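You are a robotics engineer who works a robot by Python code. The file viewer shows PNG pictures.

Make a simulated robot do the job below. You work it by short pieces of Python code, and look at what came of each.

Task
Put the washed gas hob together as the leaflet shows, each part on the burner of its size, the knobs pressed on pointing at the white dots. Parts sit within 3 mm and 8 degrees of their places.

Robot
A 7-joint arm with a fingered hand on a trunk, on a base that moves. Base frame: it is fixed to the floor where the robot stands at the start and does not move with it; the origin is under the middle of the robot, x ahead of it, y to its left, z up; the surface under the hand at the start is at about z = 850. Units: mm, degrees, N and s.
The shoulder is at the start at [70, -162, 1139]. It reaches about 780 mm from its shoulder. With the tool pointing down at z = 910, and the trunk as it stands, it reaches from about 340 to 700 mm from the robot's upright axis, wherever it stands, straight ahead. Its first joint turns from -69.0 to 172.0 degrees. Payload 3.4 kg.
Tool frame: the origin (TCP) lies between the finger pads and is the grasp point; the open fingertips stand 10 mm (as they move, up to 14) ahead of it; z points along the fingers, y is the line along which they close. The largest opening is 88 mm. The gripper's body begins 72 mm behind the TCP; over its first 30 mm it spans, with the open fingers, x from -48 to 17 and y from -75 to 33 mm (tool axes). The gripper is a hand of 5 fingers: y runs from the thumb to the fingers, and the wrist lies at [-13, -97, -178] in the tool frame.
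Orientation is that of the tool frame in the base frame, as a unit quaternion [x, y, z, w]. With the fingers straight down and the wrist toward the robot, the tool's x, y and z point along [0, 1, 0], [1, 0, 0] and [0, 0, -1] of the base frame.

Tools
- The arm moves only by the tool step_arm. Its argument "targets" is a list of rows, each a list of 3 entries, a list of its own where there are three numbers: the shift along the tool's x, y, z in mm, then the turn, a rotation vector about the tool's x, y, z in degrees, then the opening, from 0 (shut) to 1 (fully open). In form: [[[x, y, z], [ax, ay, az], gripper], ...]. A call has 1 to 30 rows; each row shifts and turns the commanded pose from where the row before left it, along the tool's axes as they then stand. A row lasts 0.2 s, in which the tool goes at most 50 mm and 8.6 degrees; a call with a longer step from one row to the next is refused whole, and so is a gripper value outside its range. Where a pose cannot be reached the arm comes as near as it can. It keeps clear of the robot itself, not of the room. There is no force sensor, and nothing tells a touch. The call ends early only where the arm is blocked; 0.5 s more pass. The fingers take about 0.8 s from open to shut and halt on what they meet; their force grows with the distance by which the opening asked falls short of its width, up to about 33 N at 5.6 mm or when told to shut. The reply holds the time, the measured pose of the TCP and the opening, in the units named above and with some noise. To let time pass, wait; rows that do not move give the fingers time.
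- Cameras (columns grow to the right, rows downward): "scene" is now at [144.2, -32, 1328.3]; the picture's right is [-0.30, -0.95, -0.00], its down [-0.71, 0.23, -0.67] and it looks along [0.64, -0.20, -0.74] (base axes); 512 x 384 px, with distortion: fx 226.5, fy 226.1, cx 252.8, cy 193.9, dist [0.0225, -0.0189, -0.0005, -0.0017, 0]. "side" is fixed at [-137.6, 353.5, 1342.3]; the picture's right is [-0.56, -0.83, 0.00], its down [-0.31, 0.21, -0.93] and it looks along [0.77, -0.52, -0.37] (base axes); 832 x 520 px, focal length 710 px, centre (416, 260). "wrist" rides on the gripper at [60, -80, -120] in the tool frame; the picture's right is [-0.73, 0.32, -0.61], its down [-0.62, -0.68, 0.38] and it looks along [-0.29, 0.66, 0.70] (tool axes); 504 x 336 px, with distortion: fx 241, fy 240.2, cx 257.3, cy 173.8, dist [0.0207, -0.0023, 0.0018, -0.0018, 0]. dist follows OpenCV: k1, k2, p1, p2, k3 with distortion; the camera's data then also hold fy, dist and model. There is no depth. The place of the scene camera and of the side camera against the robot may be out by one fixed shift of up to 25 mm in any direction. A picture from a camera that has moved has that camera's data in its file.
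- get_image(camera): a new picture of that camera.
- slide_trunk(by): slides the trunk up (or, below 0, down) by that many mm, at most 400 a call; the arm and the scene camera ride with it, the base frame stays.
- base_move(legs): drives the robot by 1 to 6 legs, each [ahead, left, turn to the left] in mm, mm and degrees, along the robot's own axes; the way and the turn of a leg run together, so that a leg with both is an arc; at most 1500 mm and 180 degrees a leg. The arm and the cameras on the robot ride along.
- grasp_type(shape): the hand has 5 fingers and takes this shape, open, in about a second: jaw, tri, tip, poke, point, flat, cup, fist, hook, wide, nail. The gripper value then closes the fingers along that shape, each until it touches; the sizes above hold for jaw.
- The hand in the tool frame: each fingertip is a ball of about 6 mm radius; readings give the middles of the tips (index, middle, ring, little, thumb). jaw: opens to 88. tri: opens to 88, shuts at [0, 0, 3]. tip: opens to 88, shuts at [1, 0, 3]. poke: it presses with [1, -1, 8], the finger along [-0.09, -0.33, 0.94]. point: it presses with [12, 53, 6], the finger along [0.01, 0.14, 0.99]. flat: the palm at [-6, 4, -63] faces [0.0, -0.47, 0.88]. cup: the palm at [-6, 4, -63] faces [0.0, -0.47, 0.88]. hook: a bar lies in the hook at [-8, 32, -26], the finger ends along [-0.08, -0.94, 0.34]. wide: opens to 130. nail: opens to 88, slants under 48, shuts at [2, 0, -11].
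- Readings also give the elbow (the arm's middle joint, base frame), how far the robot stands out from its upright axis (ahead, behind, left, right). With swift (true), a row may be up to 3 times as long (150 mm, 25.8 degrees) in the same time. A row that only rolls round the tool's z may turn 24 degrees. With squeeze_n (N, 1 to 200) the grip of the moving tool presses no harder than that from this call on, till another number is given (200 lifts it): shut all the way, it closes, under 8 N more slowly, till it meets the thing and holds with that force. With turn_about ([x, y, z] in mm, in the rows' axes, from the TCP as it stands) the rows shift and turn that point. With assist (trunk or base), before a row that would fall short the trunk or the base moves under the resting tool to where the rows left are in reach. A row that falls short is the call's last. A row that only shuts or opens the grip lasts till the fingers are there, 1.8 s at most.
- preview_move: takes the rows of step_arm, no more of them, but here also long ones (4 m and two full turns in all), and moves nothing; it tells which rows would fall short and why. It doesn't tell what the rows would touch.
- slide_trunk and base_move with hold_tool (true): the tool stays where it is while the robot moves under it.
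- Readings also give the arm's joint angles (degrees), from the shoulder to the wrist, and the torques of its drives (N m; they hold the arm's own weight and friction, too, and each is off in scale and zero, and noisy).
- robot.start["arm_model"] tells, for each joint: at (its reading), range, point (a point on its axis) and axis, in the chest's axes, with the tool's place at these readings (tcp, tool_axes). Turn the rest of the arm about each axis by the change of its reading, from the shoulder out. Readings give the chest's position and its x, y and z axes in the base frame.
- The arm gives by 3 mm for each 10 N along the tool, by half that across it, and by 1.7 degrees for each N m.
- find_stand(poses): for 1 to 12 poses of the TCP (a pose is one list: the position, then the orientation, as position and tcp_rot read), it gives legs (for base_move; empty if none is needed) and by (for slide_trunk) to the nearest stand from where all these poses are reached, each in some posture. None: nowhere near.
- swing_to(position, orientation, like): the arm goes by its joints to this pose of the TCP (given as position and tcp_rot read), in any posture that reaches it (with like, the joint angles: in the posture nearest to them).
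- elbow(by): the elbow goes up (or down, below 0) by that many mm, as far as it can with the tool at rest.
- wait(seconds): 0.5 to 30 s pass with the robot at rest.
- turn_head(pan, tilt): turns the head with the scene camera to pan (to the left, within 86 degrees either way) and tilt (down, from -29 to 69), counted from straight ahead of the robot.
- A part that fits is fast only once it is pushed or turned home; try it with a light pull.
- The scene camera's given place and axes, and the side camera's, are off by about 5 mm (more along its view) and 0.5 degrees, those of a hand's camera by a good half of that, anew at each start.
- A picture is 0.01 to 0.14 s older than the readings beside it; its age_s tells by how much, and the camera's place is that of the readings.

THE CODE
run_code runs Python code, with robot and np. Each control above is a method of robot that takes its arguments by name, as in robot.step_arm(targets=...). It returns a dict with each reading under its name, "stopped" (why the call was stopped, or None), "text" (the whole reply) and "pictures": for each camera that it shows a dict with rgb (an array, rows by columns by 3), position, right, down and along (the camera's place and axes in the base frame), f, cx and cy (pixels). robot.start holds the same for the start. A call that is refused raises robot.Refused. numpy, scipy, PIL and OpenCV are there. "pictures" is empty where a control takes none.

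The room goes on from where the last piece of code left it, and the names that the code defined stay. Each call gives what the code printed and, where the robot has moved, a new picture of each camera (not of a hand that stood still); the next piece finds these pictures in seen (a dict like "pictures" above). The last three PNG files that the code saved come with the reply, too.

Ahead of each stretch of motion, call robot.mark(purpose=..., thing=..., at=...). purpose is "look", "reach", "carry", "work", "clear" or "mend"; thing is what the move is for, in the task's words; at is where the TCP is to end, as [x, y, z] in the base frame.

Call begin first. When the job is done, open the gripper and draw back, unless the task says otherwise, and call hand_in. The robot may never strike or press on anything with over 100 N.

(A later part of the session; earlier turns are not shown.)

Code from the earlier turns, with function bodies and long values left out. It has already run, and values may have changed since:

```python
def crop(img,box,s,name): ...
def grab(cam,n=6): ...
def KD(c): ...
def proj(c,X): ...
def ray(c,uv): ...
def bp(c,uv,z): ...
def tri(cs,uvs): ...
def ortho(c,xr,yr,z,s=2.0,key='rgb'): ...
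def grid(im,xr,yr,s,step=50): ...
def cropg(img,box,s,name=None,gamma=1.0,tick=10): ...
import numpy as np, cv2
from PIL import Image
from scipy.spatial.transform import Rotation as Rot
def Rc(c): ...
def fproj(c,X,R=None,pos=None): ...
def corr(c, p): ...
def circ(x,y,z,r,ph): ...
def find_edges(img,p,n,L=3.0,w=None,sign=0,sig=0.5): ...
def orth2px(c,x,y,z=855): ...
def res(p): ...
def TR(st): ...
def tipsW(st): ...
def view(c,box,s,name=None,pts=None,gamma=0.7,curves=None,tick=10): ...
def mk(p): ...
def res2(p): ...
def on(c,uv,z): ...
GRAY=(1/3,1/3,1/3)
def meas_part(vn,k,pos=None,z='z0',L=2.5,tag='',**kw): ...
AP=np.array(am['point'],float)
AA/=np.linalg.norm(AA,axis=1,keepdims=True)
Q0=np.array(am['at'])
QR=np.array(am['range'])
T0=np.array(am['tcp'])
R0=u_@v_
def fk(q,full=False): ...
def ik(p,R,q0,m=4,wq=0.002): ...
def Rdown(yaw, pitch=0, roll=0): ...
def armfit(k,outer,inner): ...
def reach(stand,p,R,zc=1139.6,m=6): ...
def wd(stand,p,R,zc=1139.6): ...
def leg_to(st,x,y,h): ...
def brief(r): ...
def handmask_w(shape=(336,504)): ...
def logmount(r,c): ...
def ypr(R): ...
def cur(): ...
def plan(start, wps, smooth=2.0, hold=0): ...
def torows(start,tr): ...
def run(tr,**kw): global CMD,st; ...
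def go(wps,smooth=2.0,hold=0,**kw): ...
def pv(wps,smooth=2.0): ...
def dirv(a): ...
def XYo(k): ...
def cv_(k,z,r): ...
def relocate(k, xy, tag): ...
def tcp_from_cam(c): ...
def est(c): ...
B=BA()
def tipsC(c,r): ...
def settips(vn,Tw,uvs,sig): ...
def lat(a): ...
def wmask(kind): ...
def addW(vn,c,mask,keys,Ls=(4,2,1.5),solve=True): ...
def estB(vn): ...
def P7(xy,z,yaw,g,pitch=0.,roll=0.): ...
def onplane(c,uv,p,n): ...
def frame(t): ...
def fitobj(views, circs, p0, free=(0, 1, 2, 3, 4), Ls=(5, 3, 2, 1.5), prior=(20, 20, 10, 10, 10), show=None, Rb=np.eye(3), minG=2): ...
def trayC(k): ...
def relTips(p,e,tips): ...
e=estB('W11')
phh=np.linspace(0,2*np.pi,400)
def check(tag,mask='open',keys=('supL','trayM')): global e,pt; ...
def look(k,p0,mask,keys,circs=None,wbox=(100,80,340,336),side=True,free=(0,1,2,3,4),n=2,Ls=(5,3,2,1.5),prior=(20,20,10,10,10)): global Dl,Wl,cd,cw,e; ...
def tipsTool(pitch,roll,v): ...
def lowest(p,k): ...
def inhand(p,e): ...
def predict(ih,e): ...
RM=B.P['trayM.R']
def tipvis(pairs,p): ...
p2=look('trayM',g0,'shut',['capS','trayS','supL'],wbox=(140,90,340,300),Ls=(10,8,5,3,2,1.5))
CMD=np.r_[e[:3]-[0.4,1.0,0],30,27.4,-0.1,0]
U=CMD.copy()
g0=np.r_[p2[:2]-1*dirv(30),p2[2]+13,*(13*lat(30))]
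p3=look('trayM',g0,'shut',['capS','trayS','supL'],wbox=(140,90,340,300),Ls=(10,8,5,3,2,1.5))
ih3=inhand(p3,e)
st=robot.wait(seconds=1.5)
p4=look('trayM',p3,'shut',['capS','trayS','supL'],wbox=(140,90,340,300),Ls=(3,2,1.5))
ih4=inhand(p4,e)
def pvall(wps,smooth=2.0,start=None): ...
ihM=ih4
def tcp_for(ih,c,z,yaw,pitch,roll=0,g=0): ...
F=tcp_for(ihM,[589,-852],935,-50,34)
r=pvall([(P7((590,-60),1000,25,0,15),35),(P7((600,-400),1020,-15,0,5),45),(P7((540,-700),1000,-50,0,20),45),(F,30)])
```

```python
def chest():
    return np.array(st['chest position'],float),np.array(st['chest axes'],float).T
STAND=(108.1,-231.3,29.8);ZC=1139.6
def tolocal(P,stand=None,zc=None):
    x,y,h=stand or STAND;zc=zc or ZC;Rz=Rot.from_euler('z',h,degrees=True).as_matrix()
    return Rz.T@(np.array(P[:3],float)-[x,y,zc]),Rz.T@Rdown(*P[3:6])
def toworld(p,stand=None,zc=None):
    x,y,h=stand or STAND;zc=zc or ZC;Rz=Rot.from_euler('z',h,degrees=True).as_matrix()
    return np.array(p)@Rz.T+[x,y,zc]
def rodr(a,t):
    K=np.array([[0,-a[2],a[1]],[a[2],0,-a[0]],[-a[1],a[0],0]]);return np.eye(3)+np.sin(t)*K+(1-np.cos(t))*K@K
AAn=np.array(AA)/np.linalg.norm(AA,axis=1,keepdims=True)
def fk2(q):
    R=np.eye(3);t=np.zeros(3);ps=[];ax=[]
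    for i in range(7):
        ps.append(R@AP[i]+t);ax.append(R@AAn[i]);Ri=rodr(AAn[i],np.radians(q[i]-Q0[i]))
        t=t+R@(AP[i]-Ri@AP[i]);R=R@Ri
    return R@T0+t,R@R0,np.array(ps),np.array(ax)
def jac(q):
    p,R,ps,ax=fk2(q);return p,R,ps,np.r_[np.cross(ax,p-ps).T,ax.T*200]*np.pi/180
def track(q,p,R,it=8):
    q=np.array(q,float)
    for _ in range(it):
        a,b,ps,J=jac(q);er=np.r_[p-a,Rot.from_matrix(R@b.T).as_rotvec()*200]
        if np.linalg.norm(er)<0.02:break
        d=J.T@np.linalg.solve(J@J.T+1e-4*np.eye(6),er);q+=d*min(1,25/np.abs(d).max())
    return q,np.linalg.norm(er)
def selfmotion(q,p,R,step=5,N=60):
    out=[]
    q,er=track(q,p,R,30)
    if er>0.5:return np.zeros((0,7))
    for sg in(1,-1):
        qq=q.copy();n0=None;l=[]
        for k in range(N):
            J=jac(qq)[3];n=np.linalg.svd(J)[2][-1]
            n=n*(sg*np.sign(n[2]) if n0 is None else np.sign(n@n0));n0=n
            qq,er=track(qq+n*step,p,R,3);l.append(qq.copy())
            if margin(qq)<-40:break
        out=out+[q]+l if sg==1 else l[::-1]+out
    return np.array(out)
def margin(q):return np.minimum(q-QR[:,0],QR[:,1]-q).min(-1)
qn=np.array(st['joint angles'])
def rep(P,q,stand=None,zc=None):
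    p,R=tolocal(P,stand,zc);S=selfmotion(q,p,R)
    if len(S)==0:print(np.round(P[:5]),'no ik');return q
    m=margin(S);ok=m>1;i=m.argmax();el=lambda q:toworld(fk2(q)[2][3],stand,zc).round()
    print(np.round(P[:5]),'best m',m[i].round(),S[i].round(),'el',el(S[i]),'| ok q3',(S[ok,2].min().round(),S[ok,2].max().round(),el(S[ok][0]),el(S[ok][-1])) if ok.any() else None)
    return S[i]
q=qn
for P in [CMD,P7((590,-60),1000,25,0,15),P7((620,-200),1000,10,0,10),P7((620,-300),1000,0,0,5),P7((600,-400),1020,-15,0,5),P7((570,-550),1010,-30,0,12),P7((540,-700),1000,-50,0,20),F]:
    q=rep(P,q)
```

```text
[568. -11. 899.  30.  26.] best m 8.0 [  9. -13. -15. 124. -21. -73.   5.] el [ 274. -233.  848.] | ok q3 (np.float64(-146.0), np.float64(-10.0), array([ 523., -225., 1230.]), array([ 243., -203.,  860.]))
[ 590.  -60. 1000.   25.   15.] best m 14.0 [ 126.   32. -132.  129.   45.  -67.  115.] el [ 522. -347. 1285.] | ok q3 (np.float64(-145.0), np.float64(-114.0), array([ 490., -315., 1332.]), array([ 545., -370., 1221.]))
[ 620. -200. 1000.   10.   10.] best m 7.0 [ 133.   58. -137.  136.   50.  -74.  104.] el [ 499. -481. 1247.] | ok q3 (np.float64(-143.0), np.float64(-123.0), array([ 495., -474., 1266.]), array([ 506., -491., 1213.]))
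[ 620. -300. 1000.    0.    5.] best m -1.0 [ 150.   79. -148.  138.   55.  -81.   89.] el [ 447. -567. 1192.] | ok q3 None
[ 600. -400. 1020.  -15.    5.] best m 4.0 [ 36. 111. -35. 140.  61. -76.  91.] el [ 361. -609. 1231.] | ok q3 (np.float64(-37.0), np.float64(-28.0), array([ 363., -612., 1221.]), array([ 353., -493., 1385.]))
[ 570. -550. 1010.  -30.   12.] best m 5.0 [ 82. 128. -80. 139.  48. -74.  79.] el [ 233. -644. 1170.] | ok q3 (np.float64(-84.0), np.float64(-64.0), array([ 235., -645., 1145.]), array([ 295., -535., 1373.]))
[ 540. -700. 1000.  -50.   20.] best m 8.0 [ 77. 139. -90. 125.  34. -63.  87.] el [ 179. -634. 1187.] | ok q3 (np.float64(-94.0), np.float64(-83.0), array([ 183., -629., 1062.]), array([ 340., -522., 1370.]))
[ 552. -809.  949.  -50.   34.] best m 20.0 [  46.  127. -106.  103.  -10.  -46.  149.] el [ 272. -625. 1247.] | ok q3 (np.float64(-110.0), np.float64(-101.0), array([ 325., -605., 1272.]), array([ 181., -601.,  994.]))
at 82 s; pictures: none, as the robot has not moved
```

```python
def trayext(P,ih,k):
    p=predict(ih,P[:6]);X=np.r_[p[:3]+circ(0,0,10,B.P[k+'.R'],phh)@frame(p[3:]).T,p[:3]+circ(0,0,0,B.P[k+'.R']-4.5,phh)@frame(p[3:]).T]
    # gap to leaflet (block x>=695,z<=948; sheet leaning) for y<-425
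    m=X[:,1]<-420
    gap=np.min(np.where(X[m,2]<955,695,695+(X[m,2]-955)*0.66)-X[m,0]) if m.any() else 999
    return X[:,2].min().round(),round(float(gap))
cands={
'a':[(P7((620,-60),1000,35,0,15),35),(P7((690,-260),1010,35,0,8),45),(P7((640,-470),1020,25,0,5),45),(P7((560,-660),1010,-15,0,15),45),(P7((530,-760),990,-35,0,25),40)],
'b':[(P7((620,-60),1000,40,0,15),35),(P7((670,-260),1000,55,0,8),45),(P7((630,-470),1010,45,0,5),45),(P7((560,-660),1010,-5,0,12),45),(P7((530,-760),990,-35,0,25),40)],
'c':[(P7((630,-60),1000,25,0,15),35),(P7((700,-260),1030,10,0,5),45),(P7((650,-470),1060,-10,0,0),45),(P7((570,-660),1020,-35,0,12),45),(P7((530,-760),990,-45,0,25),40)],
}
for k,w in cands.items():
    print(k);pvall(w);print([trayext(P,ihM,'trayM') for P in plan(CMD,w)[::2]])
    q=qn
    for P,_ in w:q=rep(P,q)
```

```text
a
24 rows; k 1 | every row is in reach
fingertips at the last pose, as now bent (base frame): [[540.0, -755.0, 987.0], [532.0, -767.0, 989.0], [497.0, -761.0, 1037.0], [490.0, -767.0, 1041.0], [529.0, -756.0, 987.0]]
[(np.float64(873.0), 999), (np.float64(911.0), 999), (np.float64(945.0), 999), (np.float64(947.0), 999), (np.float64(946.0), 999), (np.float64(948.0), 999), (np.float64(950.0), -36), (np.float64(952.0), -30), (np.float64(954.0), -6), (np.float64(956.0), 22), (np.float64(957.0), 46), (np.float64(956.0), 65)]
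[ 620.  -60. 1000.   35.   15.] best m 21.0 [ 119.   43. -125.  123.   42.  -58.   96.] el [ 534. -393. 1245.] | ok q3 (np.float64(-145.0), np.float64(-78.0), array([ 506., -356., 1310.]), array([ 548., -408., 1112.]))
[ 690. -260. 1010.   35.    8.] best m 28.0 [ 121.   81. -118.  116.   70.  -52.   38.] el [ 458. -561. 1167.] | ok q3 (np.float64(-144.0), np.float64(-12.0), array([ 456., -559., 1195.]), array([ 470., -532., 1048.]))
[ 640. -470. 1020.   25.    5.] best m 29.0 [ 76. 115. -72. 115.  92. -51.   8.] el [ 306. -638. 1174.] | ok q3 (np.float64(-107.0), np.float64(-53.0), array([ 335., -622., 1061.]), array([ 329., -561., 1337.]))
[ 560. -660. 1010.  -15.   15.] best m 7.0 [123. 140. -87. 117.  62. -72.  15.] el [ 197. -618. 1023.] | ok q3 (np.float64(-88.0), np.float64(-87.0), array([ 243., -574., 1338.]), array([ 212., -610., 1001.]))
[ 530. -760.  990.  -35.   25.] best m 8.0 [  37.  139. -101.  111.  -28.  -28.  163.] el [ 242. -594. 1311.] | ok q3 (np.float64(-101.0), np.float64(-97.0), array([ 257., -589., 1319.]), array([ 138., -624., 1167.]))
b
26 rows; k 1 | every row is in reach
fingertips at the last pose, as now bent (base frame): [[540.0, -755.0, 987.0], [532.0, -767.0, 988.0], [497.0, -761.0, 1037.0], [490.0, -767.0, 1041.0], [529.0, -756.0, 986.0]]
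[(np.float64(873.0), 999), (np.float64(912.0), 999), (np.float64(944.0), 999), (np.float64(941.0), 999), (np.float64(937.0), 999), (np.float64(938.0), 999), (np.float64(940.0), -16), (np.float64(943.0), -16), (np.float64(946.0), -1), (np.float64(950.0), 16), (np.float64(953.0), 35), (np.float64(954.0), 49), (np.float64(955.0), 66)]
[ 620.  -60. 1000.   40.   15.] best m 21.0 [ 117.   46. -123.  123.   42.  -54.   89.] el [ 535. -407. 1233.] | ok q3 (np.float64(-146.0), np.float64(-64.0), array([ 508., -369., 1305.]), array([ 541., -412., 1077.]))
[ 670. -260. 1000.   55.    8.] best m 31.0 [ 115.   84. -113.  113.   91.  -46.    4.] el [ 448. -572. 1155.] | ok q3 (np.float64(-142.0), np.float64(0.0), array([ 447., -570., 1175.]), array([ 460., -528., 1022.]))
[ 630. -470. 1010.   45.    5.] best m 32.0 [ 69. 115. -71. 107. 117. -49. -29.] el [ 309. -636. 1187.] | ok q3 (np.float64(-107.0), np.float64(-56.0), array([ 334., -623., 1061.]), array([ 326., -593., 1294.]))
[ 560. -660. 1010.   -5.   12.] best m 9.0 [120. 138. -85. 111.  74. -72.   2.] el [ 201. -624. 1037.] | ok q3 (np.float64(-88.0), np.float64(-85.0), array([ 217., -595., 1306.]), array([ 215., -618., 1016.]))
[ 530. -760.  990.  -35.   25.] best m 7.0 [  37.  140. -101.  111.  -27.  -27.  161.] el [ 239. -595. 1309.] | ok q3 (np.float64(-101.0), np.float64(-97.0), array([ 254., -590., 1317.]), array([ 137., -624., 1163.]))
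c
23 rows; k 1 | would fall short: row 12, 13, 14, 15, 16, 17, 18, 19, 20, 21, 22 (row 12: joint 3, 6 at its end (1 is at the shoulder); short by 7.0 mm and 1.0 degrees; another posture of the arm reaches the last pose; with assist the robot looks for a place from which the rows are in reach)
fingertips at the last pose, as now bent (base frame): [[540.0, -757.0, 987.0], [531.0, -767.0, 988.0], [497.0, -755.0, 1037.0], [489.0, -760.0, 1041.0], [529.0, -756.0, 986.0]]
[(np.float64(873.0), 999), (np.float64(910.0), 999), (np.float64(946.0), 999), (np.float64(954.0), 999), (np.float64(960.0), 999), (np.float64(968.0), 999), (np.float64(977.0), -44), (np.float64(981.0), -17), (np.float64(972.0), 8), (np.float64(963.0), 36), (np.float64(958.0), 62), (np.float64(956.0), 75)]
[ 630.  -60. 1000.   25.   15.] best m 18.0 [ 122.   36. -129.  121.   45.  -63.  106.] el [ 530. -364. 1264.] | ok q3 (np.float64(-144.0), np.float64(-100.0), array([ 506., -334., 1312.]), array([ 551., -388., 1174.]))
[ 700. -260. 1030.   10.    5.] best m 14.0 [ 136.   69. -133.  116.   64.  -66.   71.] el [ 478. -528. 1219.] | ok q3 (np.float64(-144.0), np.float64(-85.0), array([ 473., -522., 1241.]), array([ 489., -529., 1155.]))
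[ 650. -470. 1060.  -10.    0.] best m 24.0 [ 30. 123. -36. 118.  83. -54.  60.] el [ 330. -597. 1285.] | ok q3 (np.float64(-54.0), np.float64(-35.0), array([ 352., -625., 1179.]), array([ 339., -501., 1386.]))
[ 570. -660. 1020.  -35.   12.] best m 13.0 [ 92. 134. -83. 121.  53. -68.  57.] el [ 199. -642. 1137.] | ok q3 (np.float64(-87.0), np.float64(-77.0), array([ 216., -637., 1074.]), array([ 298., -532., 1375.]))
[ 530. -760.  990.  -45.   25.] best m 9.0 [ 26. 138. -97. 115. -11. -36. 161.] el [ 278. -580. 1328.] | ok q3 (np.float64(-98.0), np.float64(-94.0), array([ 295., -573., 1334.]), array([ 155., -615., 1043.]))
at 82 s; pictures: scene, wrist, side
```

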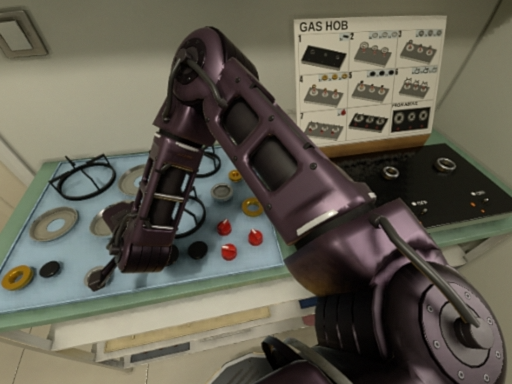

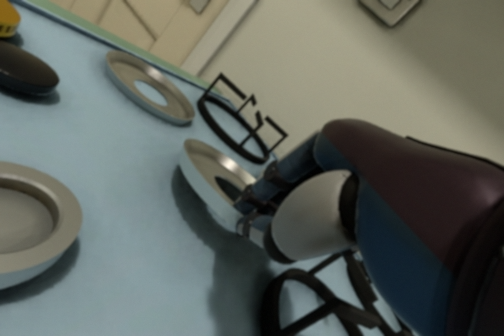

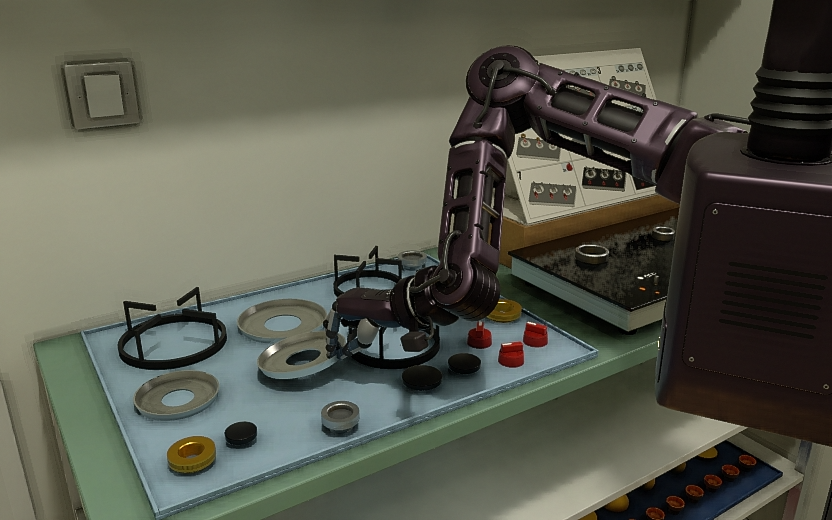

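```python
F=tcp_for(ihM,[589,-852],965,-32,30);print(F)
cands={
'd':[(P7((600,-50),1000,38,0,16),35),(P7((620,-260),1005,52,0,9),45),(P7((580,-470),1015,42,0,8),45),(P7((545,-660),1010,0,0,14),45),(P7((535,-780),995,-28,0,26),40),(F,25)],
'e':[(P7((600,-50),1000,38,0,16),35),(P7((610,-260),1005,45,0,9),45),(P7((570,-470),1015,35,0,8),45),(P7((540,-660),1010,0,0,14),45),(P7((535,-780),995,-28,0,26),40),(F,25)],
}
for k,w in cands.items():
    print(k);pvall(w);print([tuple(map(int,trayext(P,ihM,'trayM'))) for P in plan(CMD,w)])
    q=qn
    for P,_ in w:q=rep(P,q)
```

```text
[ 541.81 -823.34  982.74  -32.     30.      0.      0.  ]
d
27 rows; k 1 | every row is in reach
fingertips at the last pose, as now bent (base frame): [[552.0, -818.0, 980.0], [544.0, -830.0, 981.0], [505.0, -824.0, 1027.0], [499.0, -830.0, 1030.0], [541.0, -820.0, 978.0]]
[(874, 999), (891, 999), (916, 999), (937, 999), (947, 999), (947, 999), (946, 999), (944, 999), (943, 999), (944, 999), (946, 999), (947, 999), (949, 40), (951, 28), (952, 31), (953, 33), (953, 36), (954, 40), (955, 44), (956, 48), (957, 51), (959, 54), (961, 58), (961, 61), (960, 59), (958, 55), (958, 54)]
[ 600.  -50. 1000.   38.   16.] best m 18.0 [ 121.   41. -127.  126.   39.  -58.  100.] el [ 532. -384. 1253.] | ok q3 (np.float64(-144.0), np.float64(-77.0), array([ 507., -351., 1309.]), array([ 549., -402., 1106.]))
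[ 620. -260. 1005.   52.    9.] best m 17.0 [ 135.   91. -128.  127.   80.  -51.   18.] el [ 423. -591. 1140.] | ok q3 (np.float64(-146.0), np.float64(-8.0), array([ 423., -591., 1138.]), array([ 415., -509., 1335.]))
[ 580. -470. 1015.   42.    8.] best m 23.0 [ 94. 124. -84. 119. 107. -57. -20.] el [ 255. -645. 1133.] | ok q3 (np.float64(-98.0), np.float64(-67.0), array([ 283., -628., 1044.]), array([ 270., -600., 1300.]))
[ 545. -660. 1010.    0.   14.] best m 6.0 [125. 141. -84. 110.  78. -74.  -7.] el [ 195. -615. 1017.] | ok q3 (np.float64(-91.0), np.float64(-83.0), array([ 188., -603., 1284.]), array([ 203., -612., 1006.]))
[ 535. -780.  995.  -28.   26.] best m 6.0 [  52.  141. -103.  103.  -42.  -14.  162.] el [ 202. -612. 1272.] | ok q3 (np.float64(-104.0), np.float64(-79.0), array([ 210., -610., 1280.]), array([ 274., -561.,  929.]))
[ 542. -823.  983.  -32.   30.] best m 10.0 [  60.  137. -107.   93.  -41.  -15.  159.] el [ 204. -627. 1236.] | ok q3 (np.float64(-108.0), np.float64(-77.0), array([ 218., -624., 1249.]), array([ 309., -552.,  926.]))
e
26 rows; k 1 | every row is in reach
fingertips at the last pose, as now bent (base frame): [[552.0, -818.0, 980.0], [544.0, -830.0, 982.0], [505.0, -824.0, 1027.0], [499.0, -830.0, 1031.0], [541.0, -820.0, 979.0]]
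[(874, 999), (891, 999), (916, 999), (937, 999), (947, 999), (947, 999), (946, 999), (944, 999), (943, 999), (944, 999), (946, 999), (947, 999), (949, 39), (951, 34), (952, 38), (953, 41), (954, 45), (955, 49), (956, 53), (957, 55), (959, 56), (961, 59), (961, 61), (960, 59), (958, 55), (958, 54)]
[ 600.  -50. 1000.   38.   16.] best m 18.0 [ 121.   41. -127.  126.   39.  -58.  100.] el [ 532. -384. 1253.] | ok q3 (np.float64(-144.0), np.float64(-77.0), array([ 507., -351., 1309.]), array([ 549., -402., 1106.]))
[ 610. -260. 1005.   45.    9.] best m 12.0 [ 140.   92. -133.  132.   71.  -55.   32.] el [ 421. -593. 1137.] | ok q3 (np.float64(-143.0), np.float64(-10.0), array([ 421., -592., 1134.]), array([ 409., -512., 1338.]))
[ 570. -470. 1015.   35.    8.] best m 19.0 [101. 126. -86. 125.  98. -60.  -8.] el [ 243. -644. 1111.] | ok q3 (np.float64(-96.0), np.float64(-68.0), array([ 270., -627., 1038.]), array([ 260., -590., 1317.]))
[ 540. -660. 1010.    0.   14.] best m 5.0 [124. 142. -83. 111.  79. -74.  -7.] el [ 190. -614. 1018.] | ok q3 (np.float64(-91.0), np.float64(-83.0), array([ 184., -602., 1285.]), array([ 198., -611., 1007.]))
[ 535. -780.  995.  -28.   26.] best m 6.0 [  51.  141. -103.  103.  -42.  -15.  163.] el [ 202. -612. 1273.] | ok q3 (np.float64(-104.0), np.float64(-79.0), array([ 211., -609., 1281.]), array([ 272., -562.,  929.]))
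[ 542. -823.  983.  -32.   30.] best m 10.0 [  60.  137. -107.   93.  -41.  -15.  159.] el [ 205. -627. 1236.] | ok q3 (np.float64(-108.0), np.float64(-77.0), array([ 219., -624., 1250.]), array([ 307., -552.,  926.]))
at 82 s; pictures: scene, wrist, side
```

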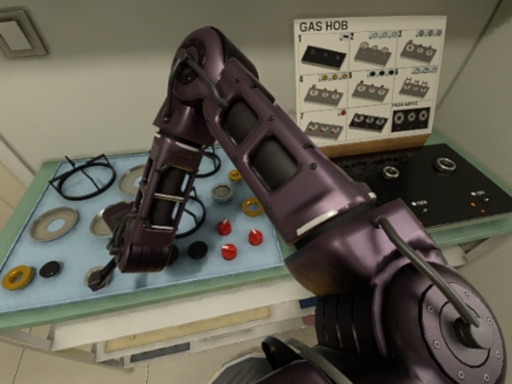

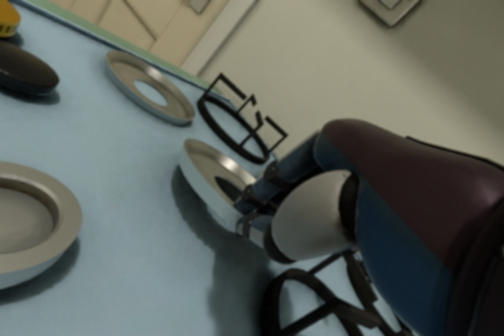

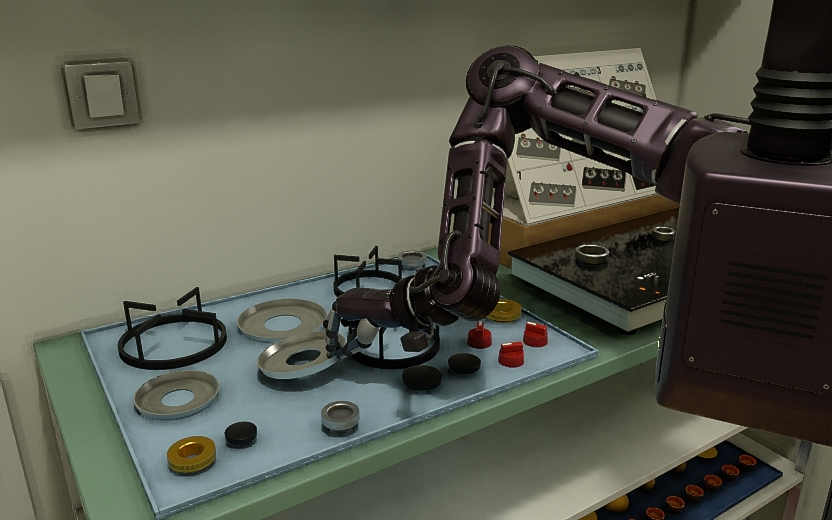

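```python
w=cands['e']
robot.mark(purpose='carry',thing='medium drip tray',at=[545,-825,920])
go(w[:4],smooth=2.0)
print([l for l in st['text'].split('\n') if 'reach' in l])
Wh1=grab('wrist',2);Dh1=grab('side',2);print(est(Wh1)-CMD[:6])
Image.fromarray(cropg(Wh1['rgbf'],(0,0,504,336),2,None,0.6)).save('a.png')
```

```text
rows 20 t 87.4 cmd [ 540. -660. 1010.    0.   14.    0.    0.] meas-cmd [ 0.9   1.5  -1.4   0.18 -0.03  0.14] w 0.1 q [111.5, 143.0, -83.7, 112.7, 83.7, -63.2, -3.5] el [164.4, -626.0, 1056.1] tq [-4.26, -5.16, 4.78, 1.34, 0.14, 0.66, 0.09]
  tips [[6.2, 2.7, 3.1], [-7.2, 5.4, 2.6], [0.5, -4.3, 1.4]]
[]
[ 0.84  0.52 -0.46  0.18  0.06 -0.01]
at 87 s; pictures: scene, wrist, side, a.png
```

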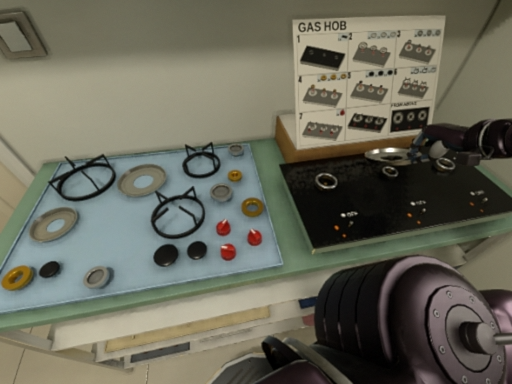

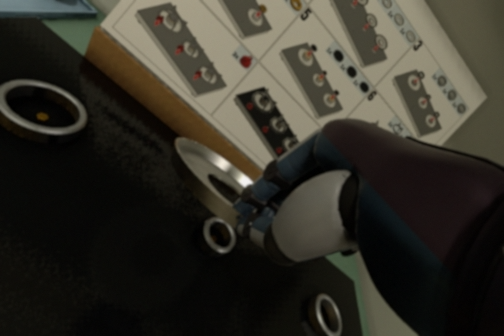

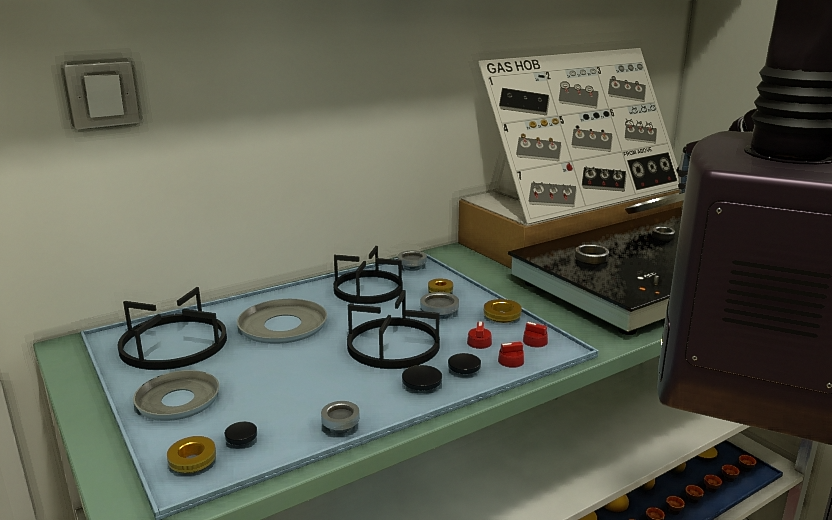

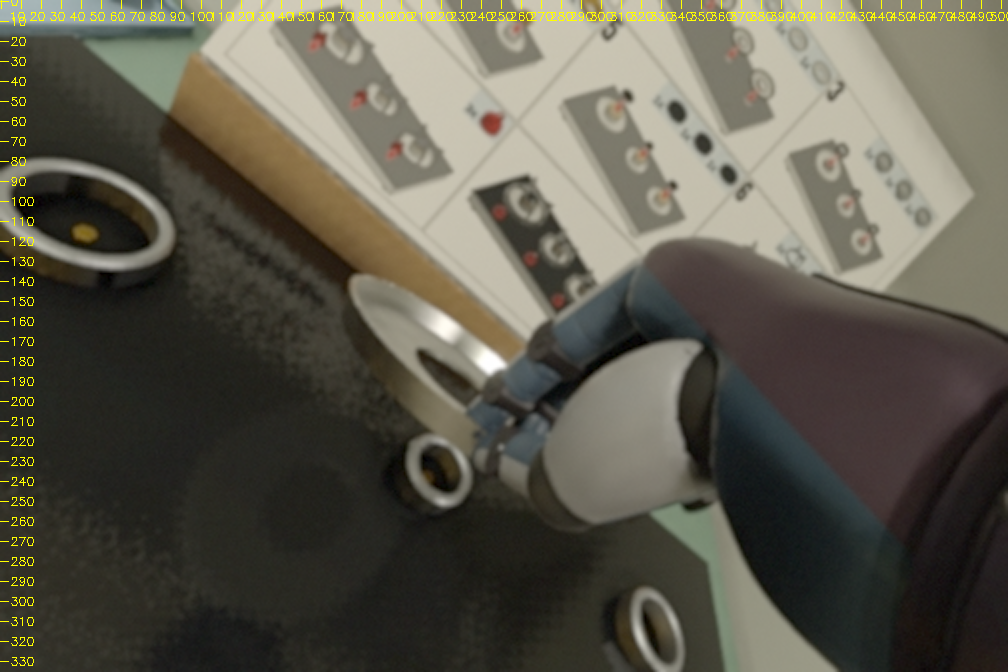

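```python
Sh1=grab('scene',2)
cw=B.fix(Wh1,'wrist');cd=B.fix(Dh1,'side');cs=B.fix(Sh1,'sc2');e=est(Wh1)
cups={'L':(596,-500,26.2),'S':(593,-681,18.0),'M':(589,-852,22.2)}
cv=[circ(x,y,921,r,phh) for x,y,r in cups.values()]
pp=predict(ihM,e);Rm=frame(pp[3:])
tv=[pp[:3]+circ(0,0,10.2,RM,phh)@Rm.T,pp[:3]+circ(0,0,1,23.4,phh)@Rm.T]
view(cw,(160,120,280,270),7,'a.png',gamma=0.55,curves=cv+tv)
a=view(cw,(0,65,100,160),7,None,gamma=0.55,curves=cv);b=view(cw,(280,241,380,336),7,None,gamma=0.55,curves=cv)
Image.fromarray(np.hstack([a,b])).save('b.png')
a=view(cd,(565,185,695,275),8,None,gamma=0.55,curves=cv+tv);b=view(cs,(305,135,465,200),6.5,None,gamma=0.55,curves=cv+tv)
print(a.shape,b.shape)
Image.fromarray(np.vstack([a,b[:,:a.shape[1]]])).save('c.png')
print([k for k in B.P if k.startswith(('cup','hob','sp','zh'))])
```

```text
(720, 1040, 3) (422, 1040, 3)
[]
at 87 s; pictures: a.png, b.png, c.png
```

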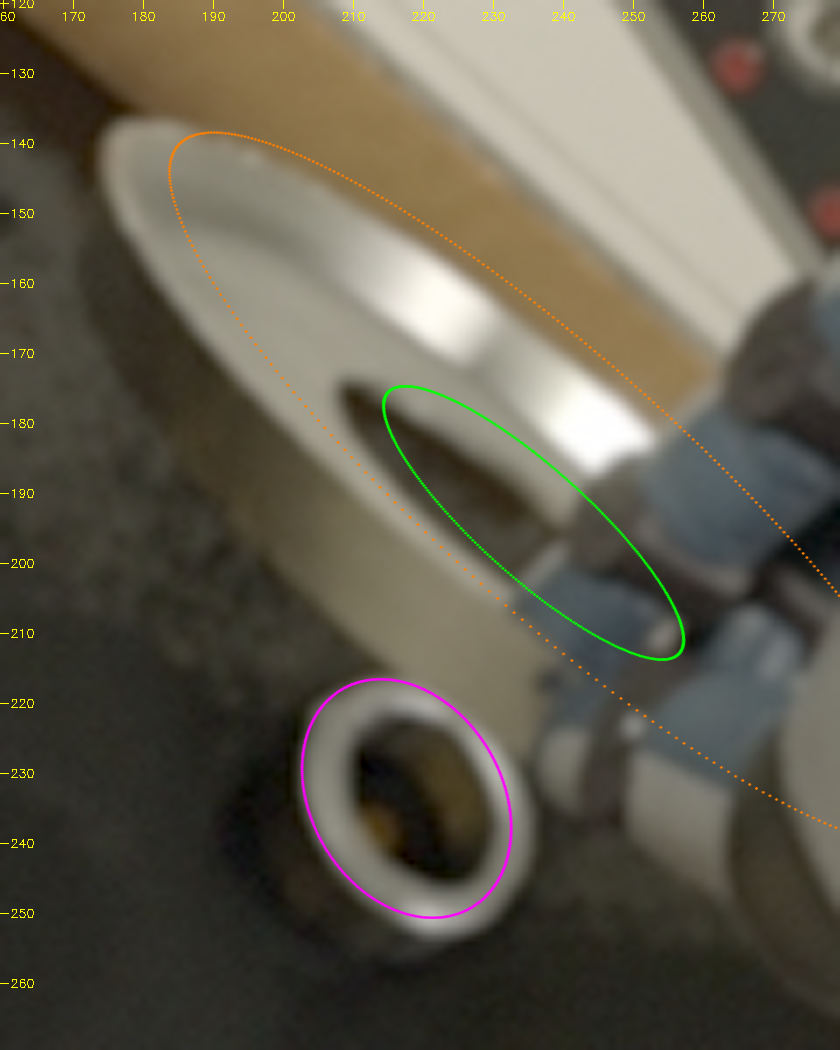

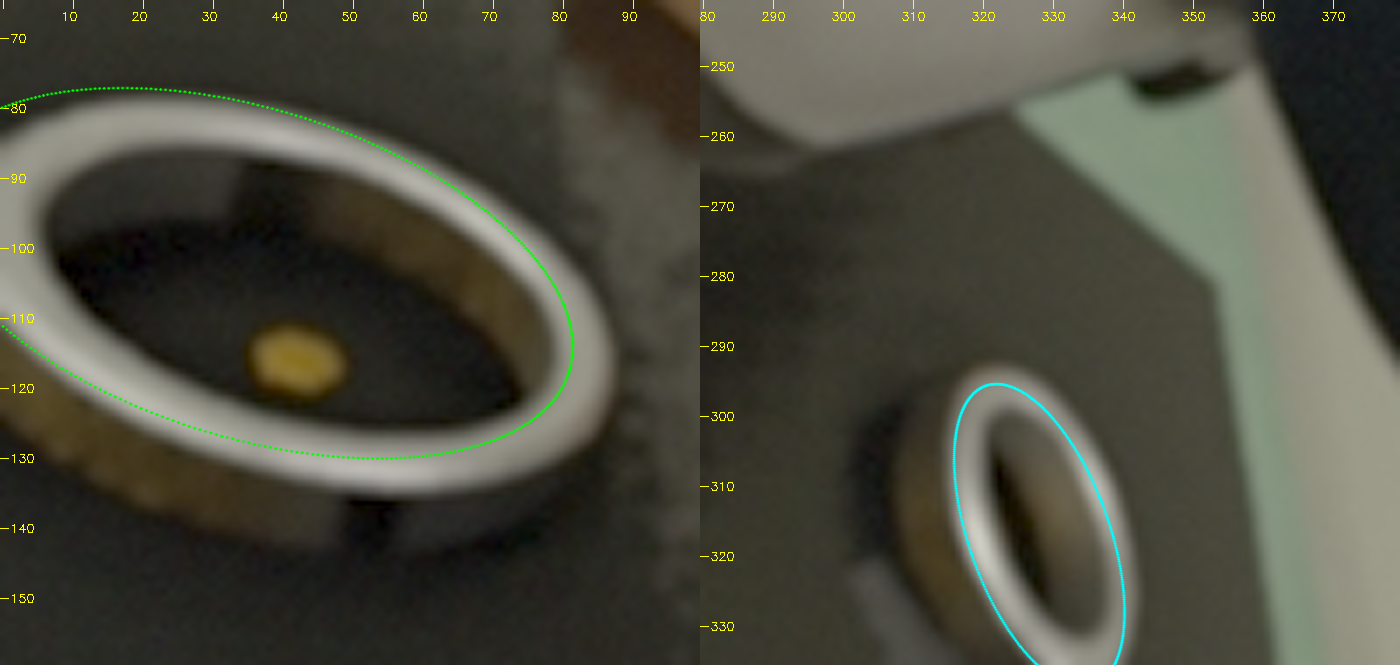

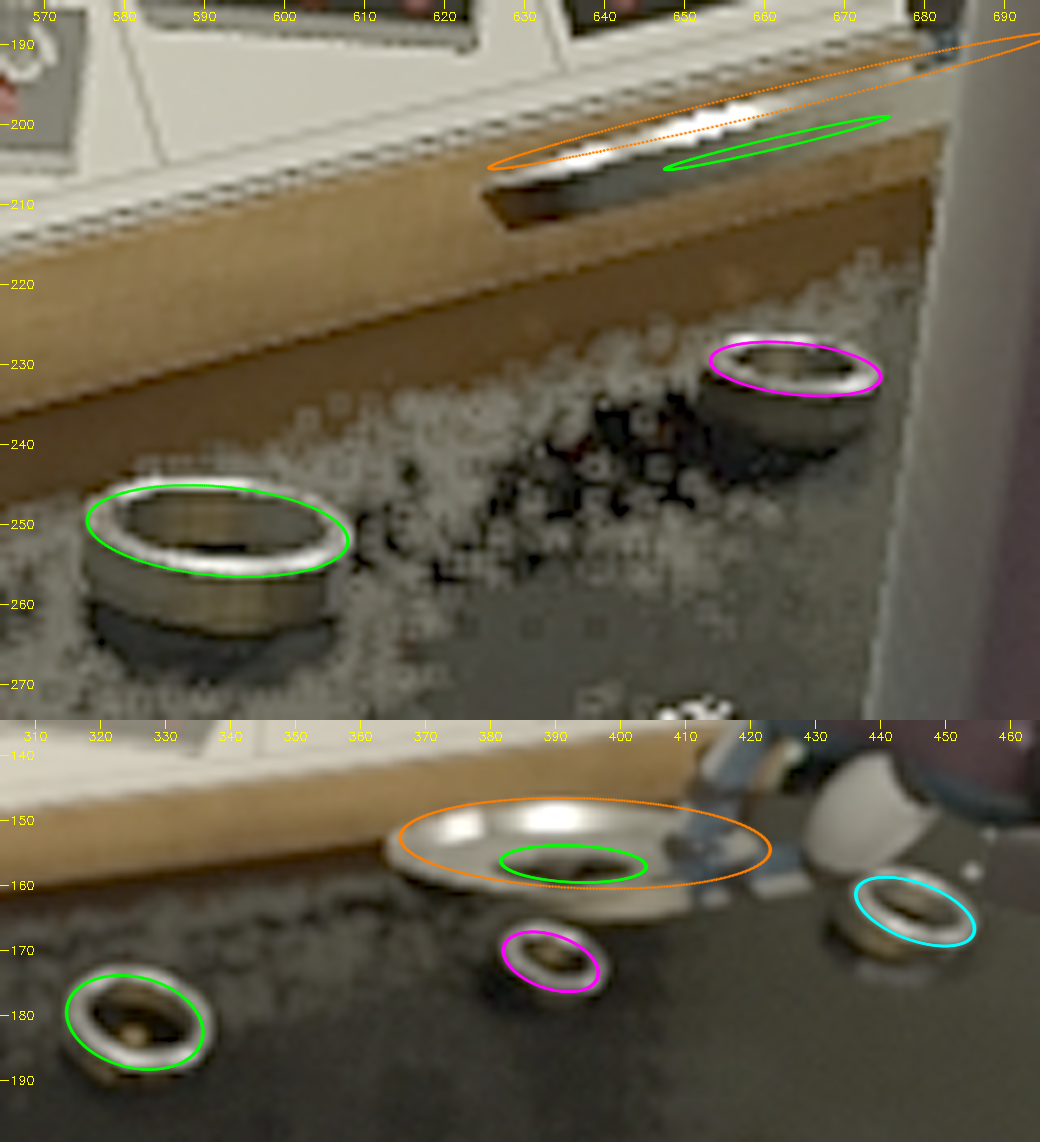

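```python
B.add('zc',921.5,3)
for k,(x,y,r) in cups.items():
    B.add(f'cup{k}.x',x+0.5,6);B.add(f'cup{k}.y',y-1.5,6);B.add(f'cup{k}.R',r+0.6,2);B.add(f'cup{k}.r',r-5.2,2)
def meas_cup(vn,k,L=2.5,**kw):
    n=f'cup{k}'
    B.measure(vn,n+'.o',[n+'.x',n+'.y','zc',n+'.R'],'all',L,w=GRAY,sign=-1,minG=5,**kw)
    B.measure(vn,n+'.i',[n+'.x',n+'.y','zc',n+'.r'],'all',L,w=GRAY,sign=1,minG=5,**kw)
m=wmask('shut').astype(np.uint8);cv2.fillPoly(m,[np.array([(170,130),(260,170),(245,235),(232,226),(222,214),(205,212),(170,170)])],1)
B.addview('Wh1',Wh1,'wrist',0.6,0.08);B.V['Wh1']['mask']=m>0
B.addview('Dh1',Dh1,'side',0.01,0.002);B.addview('Sh1',Sh1,'sc2',0.7,0.1)
print([ (k,v['typ']) for k,v in B.V.items() if k[0] in 'SD'], GRAY)
mat=['trayL','trayS','baseL','baseM','baseS','crownL','crownM','crownS','capL','capM','capS','supL','supM','supS']
for L in (4,2.5,1.5):
    for k in 'LSM':meas_cup('Wh1',k,L+1)
    for k in 'LS':meas_cup('Dh1',k,min(L,2),sig=0.5)
    for k in 'LSM':meas_cup('Sh1',k,min(L,2),sig=0.6)
    for k in mat: meas_part('Sh1',k,L=min(L,2),sig=0.5);meas_part('Dh1',k,L=1.5)
    B.solve(it=3)
B.pp('cup','zc','z0','vWh1','vSh1','wrist')
a=B.show('Wh1',(0,65,100,160),5);b=B.show('Wh1',(280,241,380,336),5);c_=B.show('Wh1',(170,190,270,285),5)
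Image.fromarray(np.hstack([a,c_,b])).save('b.png')
a=B.show('Dh1',(565,215,695,275),8);b=B.show('Sh1',(305,135,465,200),6.5)
Image.fromarray(np.vstack([a,b[:,:a.shape[1]]])).save('c.png')
```

```text
[('S0', 'scene'), ('D0', 'side'), ('S1', 'sc2'), ('D1', 'side'), ('D2', 'side'), ('D3', 'side'), ('D5', 'side'), ('D9', 'side'), ('Dh1', 'side'), ('Sh1', 'sc2')] (0.3333333333333333, 0.3333333333333333, 0.3333333333333333)
mean |r|/sig 0.59 19825
mean |r|/sig 0.59 19839
mean |r|/sig 0.59 19838
wrist.0=0.59(0.30) wrist.1=0.54(0.30) wrist.2=5.3(0.4) wrist.3=-0.08(0.03) wrist.4=0.05(0.03) wrist.5=-0.08(0.03) z0=855.8(0.4) wrist.f=0.02(0.08) zc=921.2(0.5) cupL.x=597.5(0.6) cupL.y=-502.8(0.5) cupL.R=27.5(0.1) cupL.r=21.5(0.1) cupS.x=594.6(0.7) cupS.y=-682.9(0.7) cupS.R=19.8(0.2) cupS.r=13.0(0.2) cupM.x=591.4(0.8) cupM.y=-853.8(1.2) cupM.R=24.1(0.2) cupM.r=17.0(0.2) vWh1.0=0.39(0.48) vWh1.1=-0.30(0.45) vWh1.2=-0.13(0.52) vWh1.3=0.03(0.07) vWh1.4=0.01(0.07) vWh1.5=0.04(0.06) vSh1.0=0.03(0.46) vSh1.1=0.03(0.49) vSh1.2=0.06(0.40) vSh1.3=0.00(0.05) vSh1.4=-0.01(0.05) vSh1.5=-0.01(0.04)
at 87 s; pictures: b.png, c.png
```

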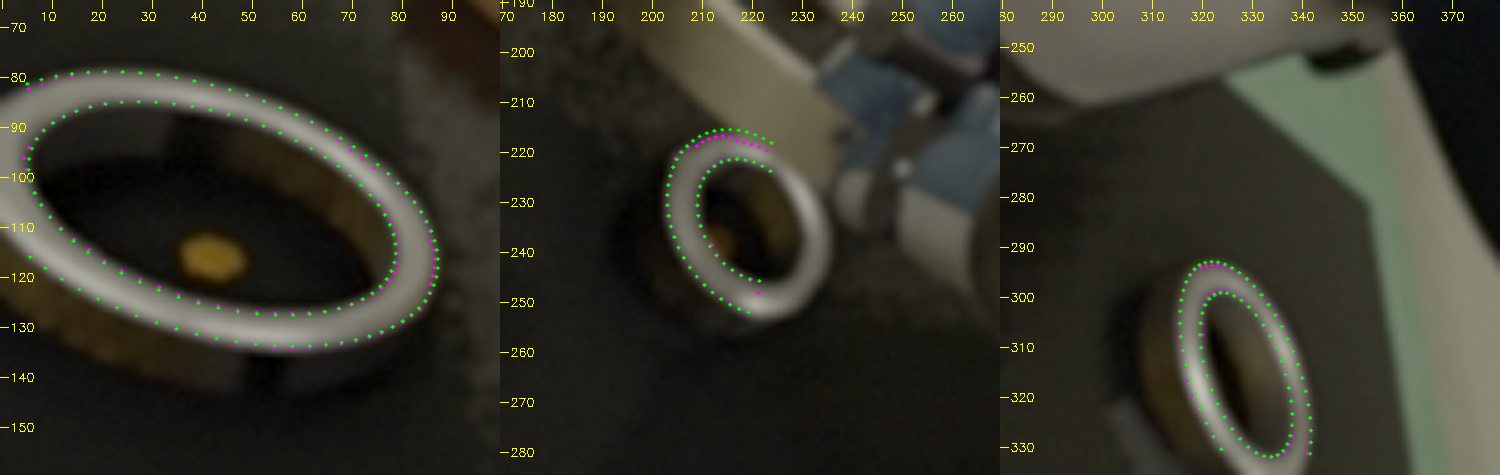

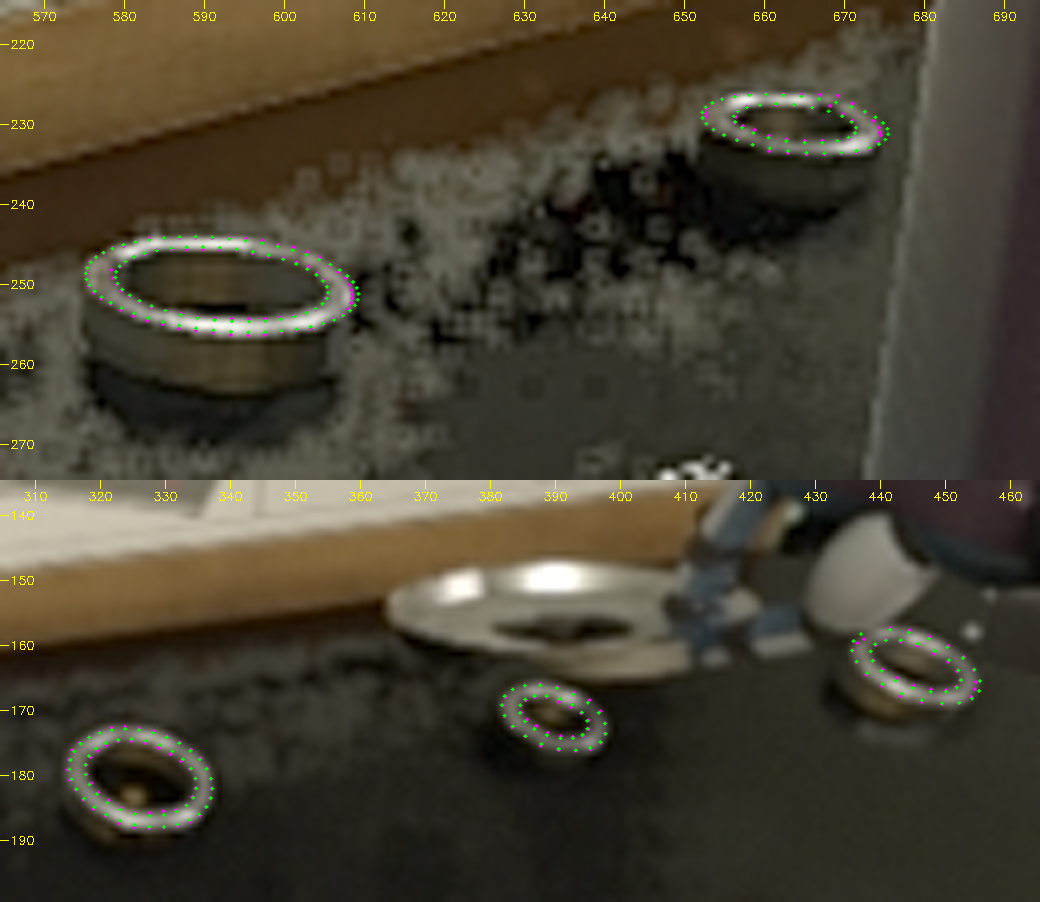

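```python
cw=B.cam('Wh1');cs=B.cam('Sh1');cd=B.cam('Dh1');e=estB('Wh1')
def hmask(kind='tri'):
    m=np.zeros((336,504),np.uint8)
    poly={'tri':[(228,203),(238,188),(248,178),(262,168),(270,152),(320,112),(504,115),(504,336),(380,336),(350,265),(290,270),(232,240)]}[kind]
    cv2.fillPoly(m,[np.array(poly)],1);return m>0
def boxmask(c,boxes):
    m=np.zeros(c['rgb'].shape[:2],bool)
    for x0,y0,x1,y1 in boxes:m[y0:y1,x0:x1]=1
    return m
def trayC2(k):return [(1.,B.P[k+'.r'],'all',GRAY,1),(B.P['ht'],B.P[k+'.R'],'all',None,0)]
# rotate the old in-hand pose about the pinch as a first guess
def rotih(ih,rv,piv=(0,1,2)):
    Rr=Rot.from_rotvec(np.radians(rv)).as_matrix();piv=np.array(piv,float);return piv+Rr@(ih[0]-piv),Rr@ih[1]
g=predict(rotih(ihM,[2,0,-6]),e)
p5=fitobj([(cw,hmask(),.4),(cs,boxmask(cs,[(405,130,470,175)]),.5),(cd,boxmask(cd,[(674,150,832,300)]),.5)],trayC2('trayM'),g,Ls=(4,3,2,1.5),show=[((160,120,280,250),7,'a.png'),((350,135,440,175),10,'b.png'),((615,180,695,225),10,'c.png')])
ih5=inhand(p5,e);print(ihM,ih5);relTips(p5,e,st['fingertips']);lowest(p5,'trayM')
def ihrep(ih):
    n=ih[1];print('in hand',ih[0].round(1),'|v|',np.linalg.norm(ih[0]).round(1),'rel pitch',np.degrees(np.arctan2(n[1],-n[2])).round(1),'rel roll',np.degrees(np.arcsin(n[0])).round(1),'TCP r,h',np.linalg.norm(ih[0]-n*(ih[0]@n)).round(1),(-ih[0]@n).round(1))
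ihrep(ih3);ihrep(ihM);ihrep(ih5)
```

```text
fit [ 587.44 -652.93  976.58   -2.45   25.25] n 251 med 0.59 sd [0.73 0.23 0.56 0.24 0.15]
(array([ 0.7 , 38.94, 42.96]), array([ 0.02,  0.61, -0.79])) (array([ 6.42, 36.87, 43.79]), array([ 0.04,  0.63, -0.77]))
r,h: [(52.2, 9.8), (52.4, 11.3), (98.8, 49.1), (103.9, 51.8), (59.0, 6.4)]
lowest foot z 953.2 tilt 25.4 about lat 25.2 about dir -2.5
in hand [ 0.4 39.1 43.2] |v| 58.3 rel pitch 37.6 rel roll 1.3 TCP r,h 57.3 10.4
in hand [ 0.7 38.9 43. ] |v| 58.0 rel pitch 37.6 rel roll 1.3 TCP r,h 57.1 10.3
in hand [ 6.4 36.9 43.8] |v| 57.6 rel pitch 39.4 rel roll 2.3 TCP r,h 56.7 10.2
at 87 s; pictures: a.png, b.png, c.png
```

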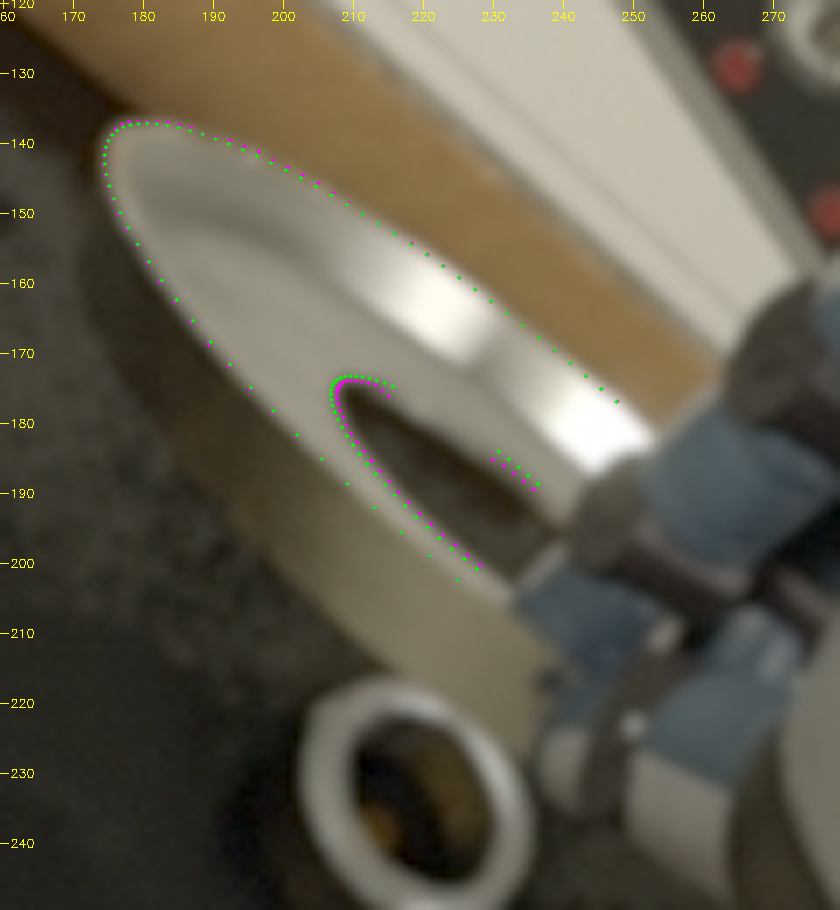

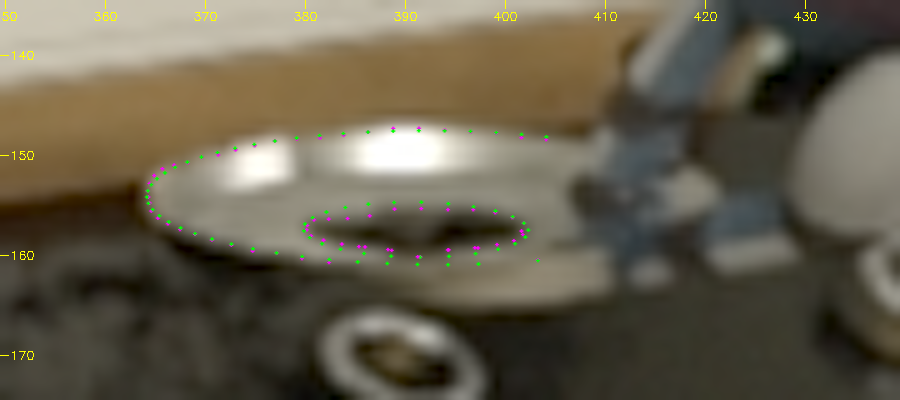

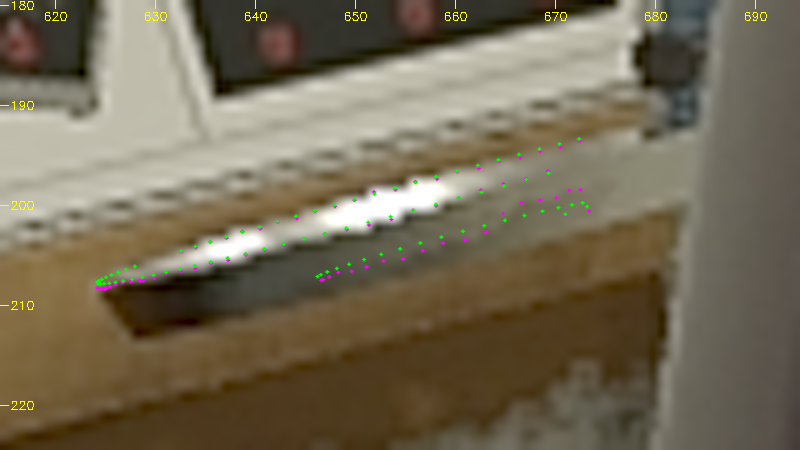

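```python
cM=XYo('cupM') if False else np.array([B.P['cupM.x'],B.P['cupM.y']])
DEV=np.array([0.8,0.5,-0.3,0.15,0.05,0,0])
H=tcp_for(ih5,cM,958,-34,36,-1.5)-DEV
print(H,predict(ih5,H[:6]))
Fin=H.copy();Fin[2]-=52
w=[(P7((538,-770),1000,-26,0,27),40),(H,25)]
r=pvall(w+[(Fin,20)])
if 'every row' in r['text']:
    go(w,smooth=2.0)
    Wh2=grab('wrist',2);Sh2=grab('scene',2);print(est(Wh2)-CMD[:6])
    Image.fromarray(cropg(Wh2['rgbf'],(130,110,330,310),5,None,0.6)).save('a.png')
```

```text
[ 541.12 -828.26  972.22  -34.15   35.95   -1.5     0.  ] [ 590.5  -854.44  958.25   -1.24    4.97]
12 rows; k 1 | every row is in reach
fingertips at the last pose, as now bent (base frame): [[550.0, -823.0, 918.0], [543.0, -835.0, 920.0], [501.0, -824.0, 962.0], [494.0, -830.0, 965.0], [540.0, -825.0, 916.0]]
rows 9 t 89.9 cmd [ 541.12 -828.26  972.22  -34.15   35.95   -1.5     0.  ] meas-cmd [ 1.18  2.56 -1.92 -0.02 -0.01  0.35] w 0.1 q [161.9, 147.0, -80.7, 97.0, 41.4, -61.3, -20.3] el [274.3, -546.0, 910.1] tq [-2.33, -12.72, 1.29, 3.98, 0.34, 0.79, 0.08]
  tips [[6.2, 2.7, 3.1], [-7.2, 5.4, 2.6], [0.5, -4.3, 1.4]]
[ 1.28  0.8  -2.33 -0.08 -0.03  0.23]
at 90 s; pictures: scene, wrist, side, a.png
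```

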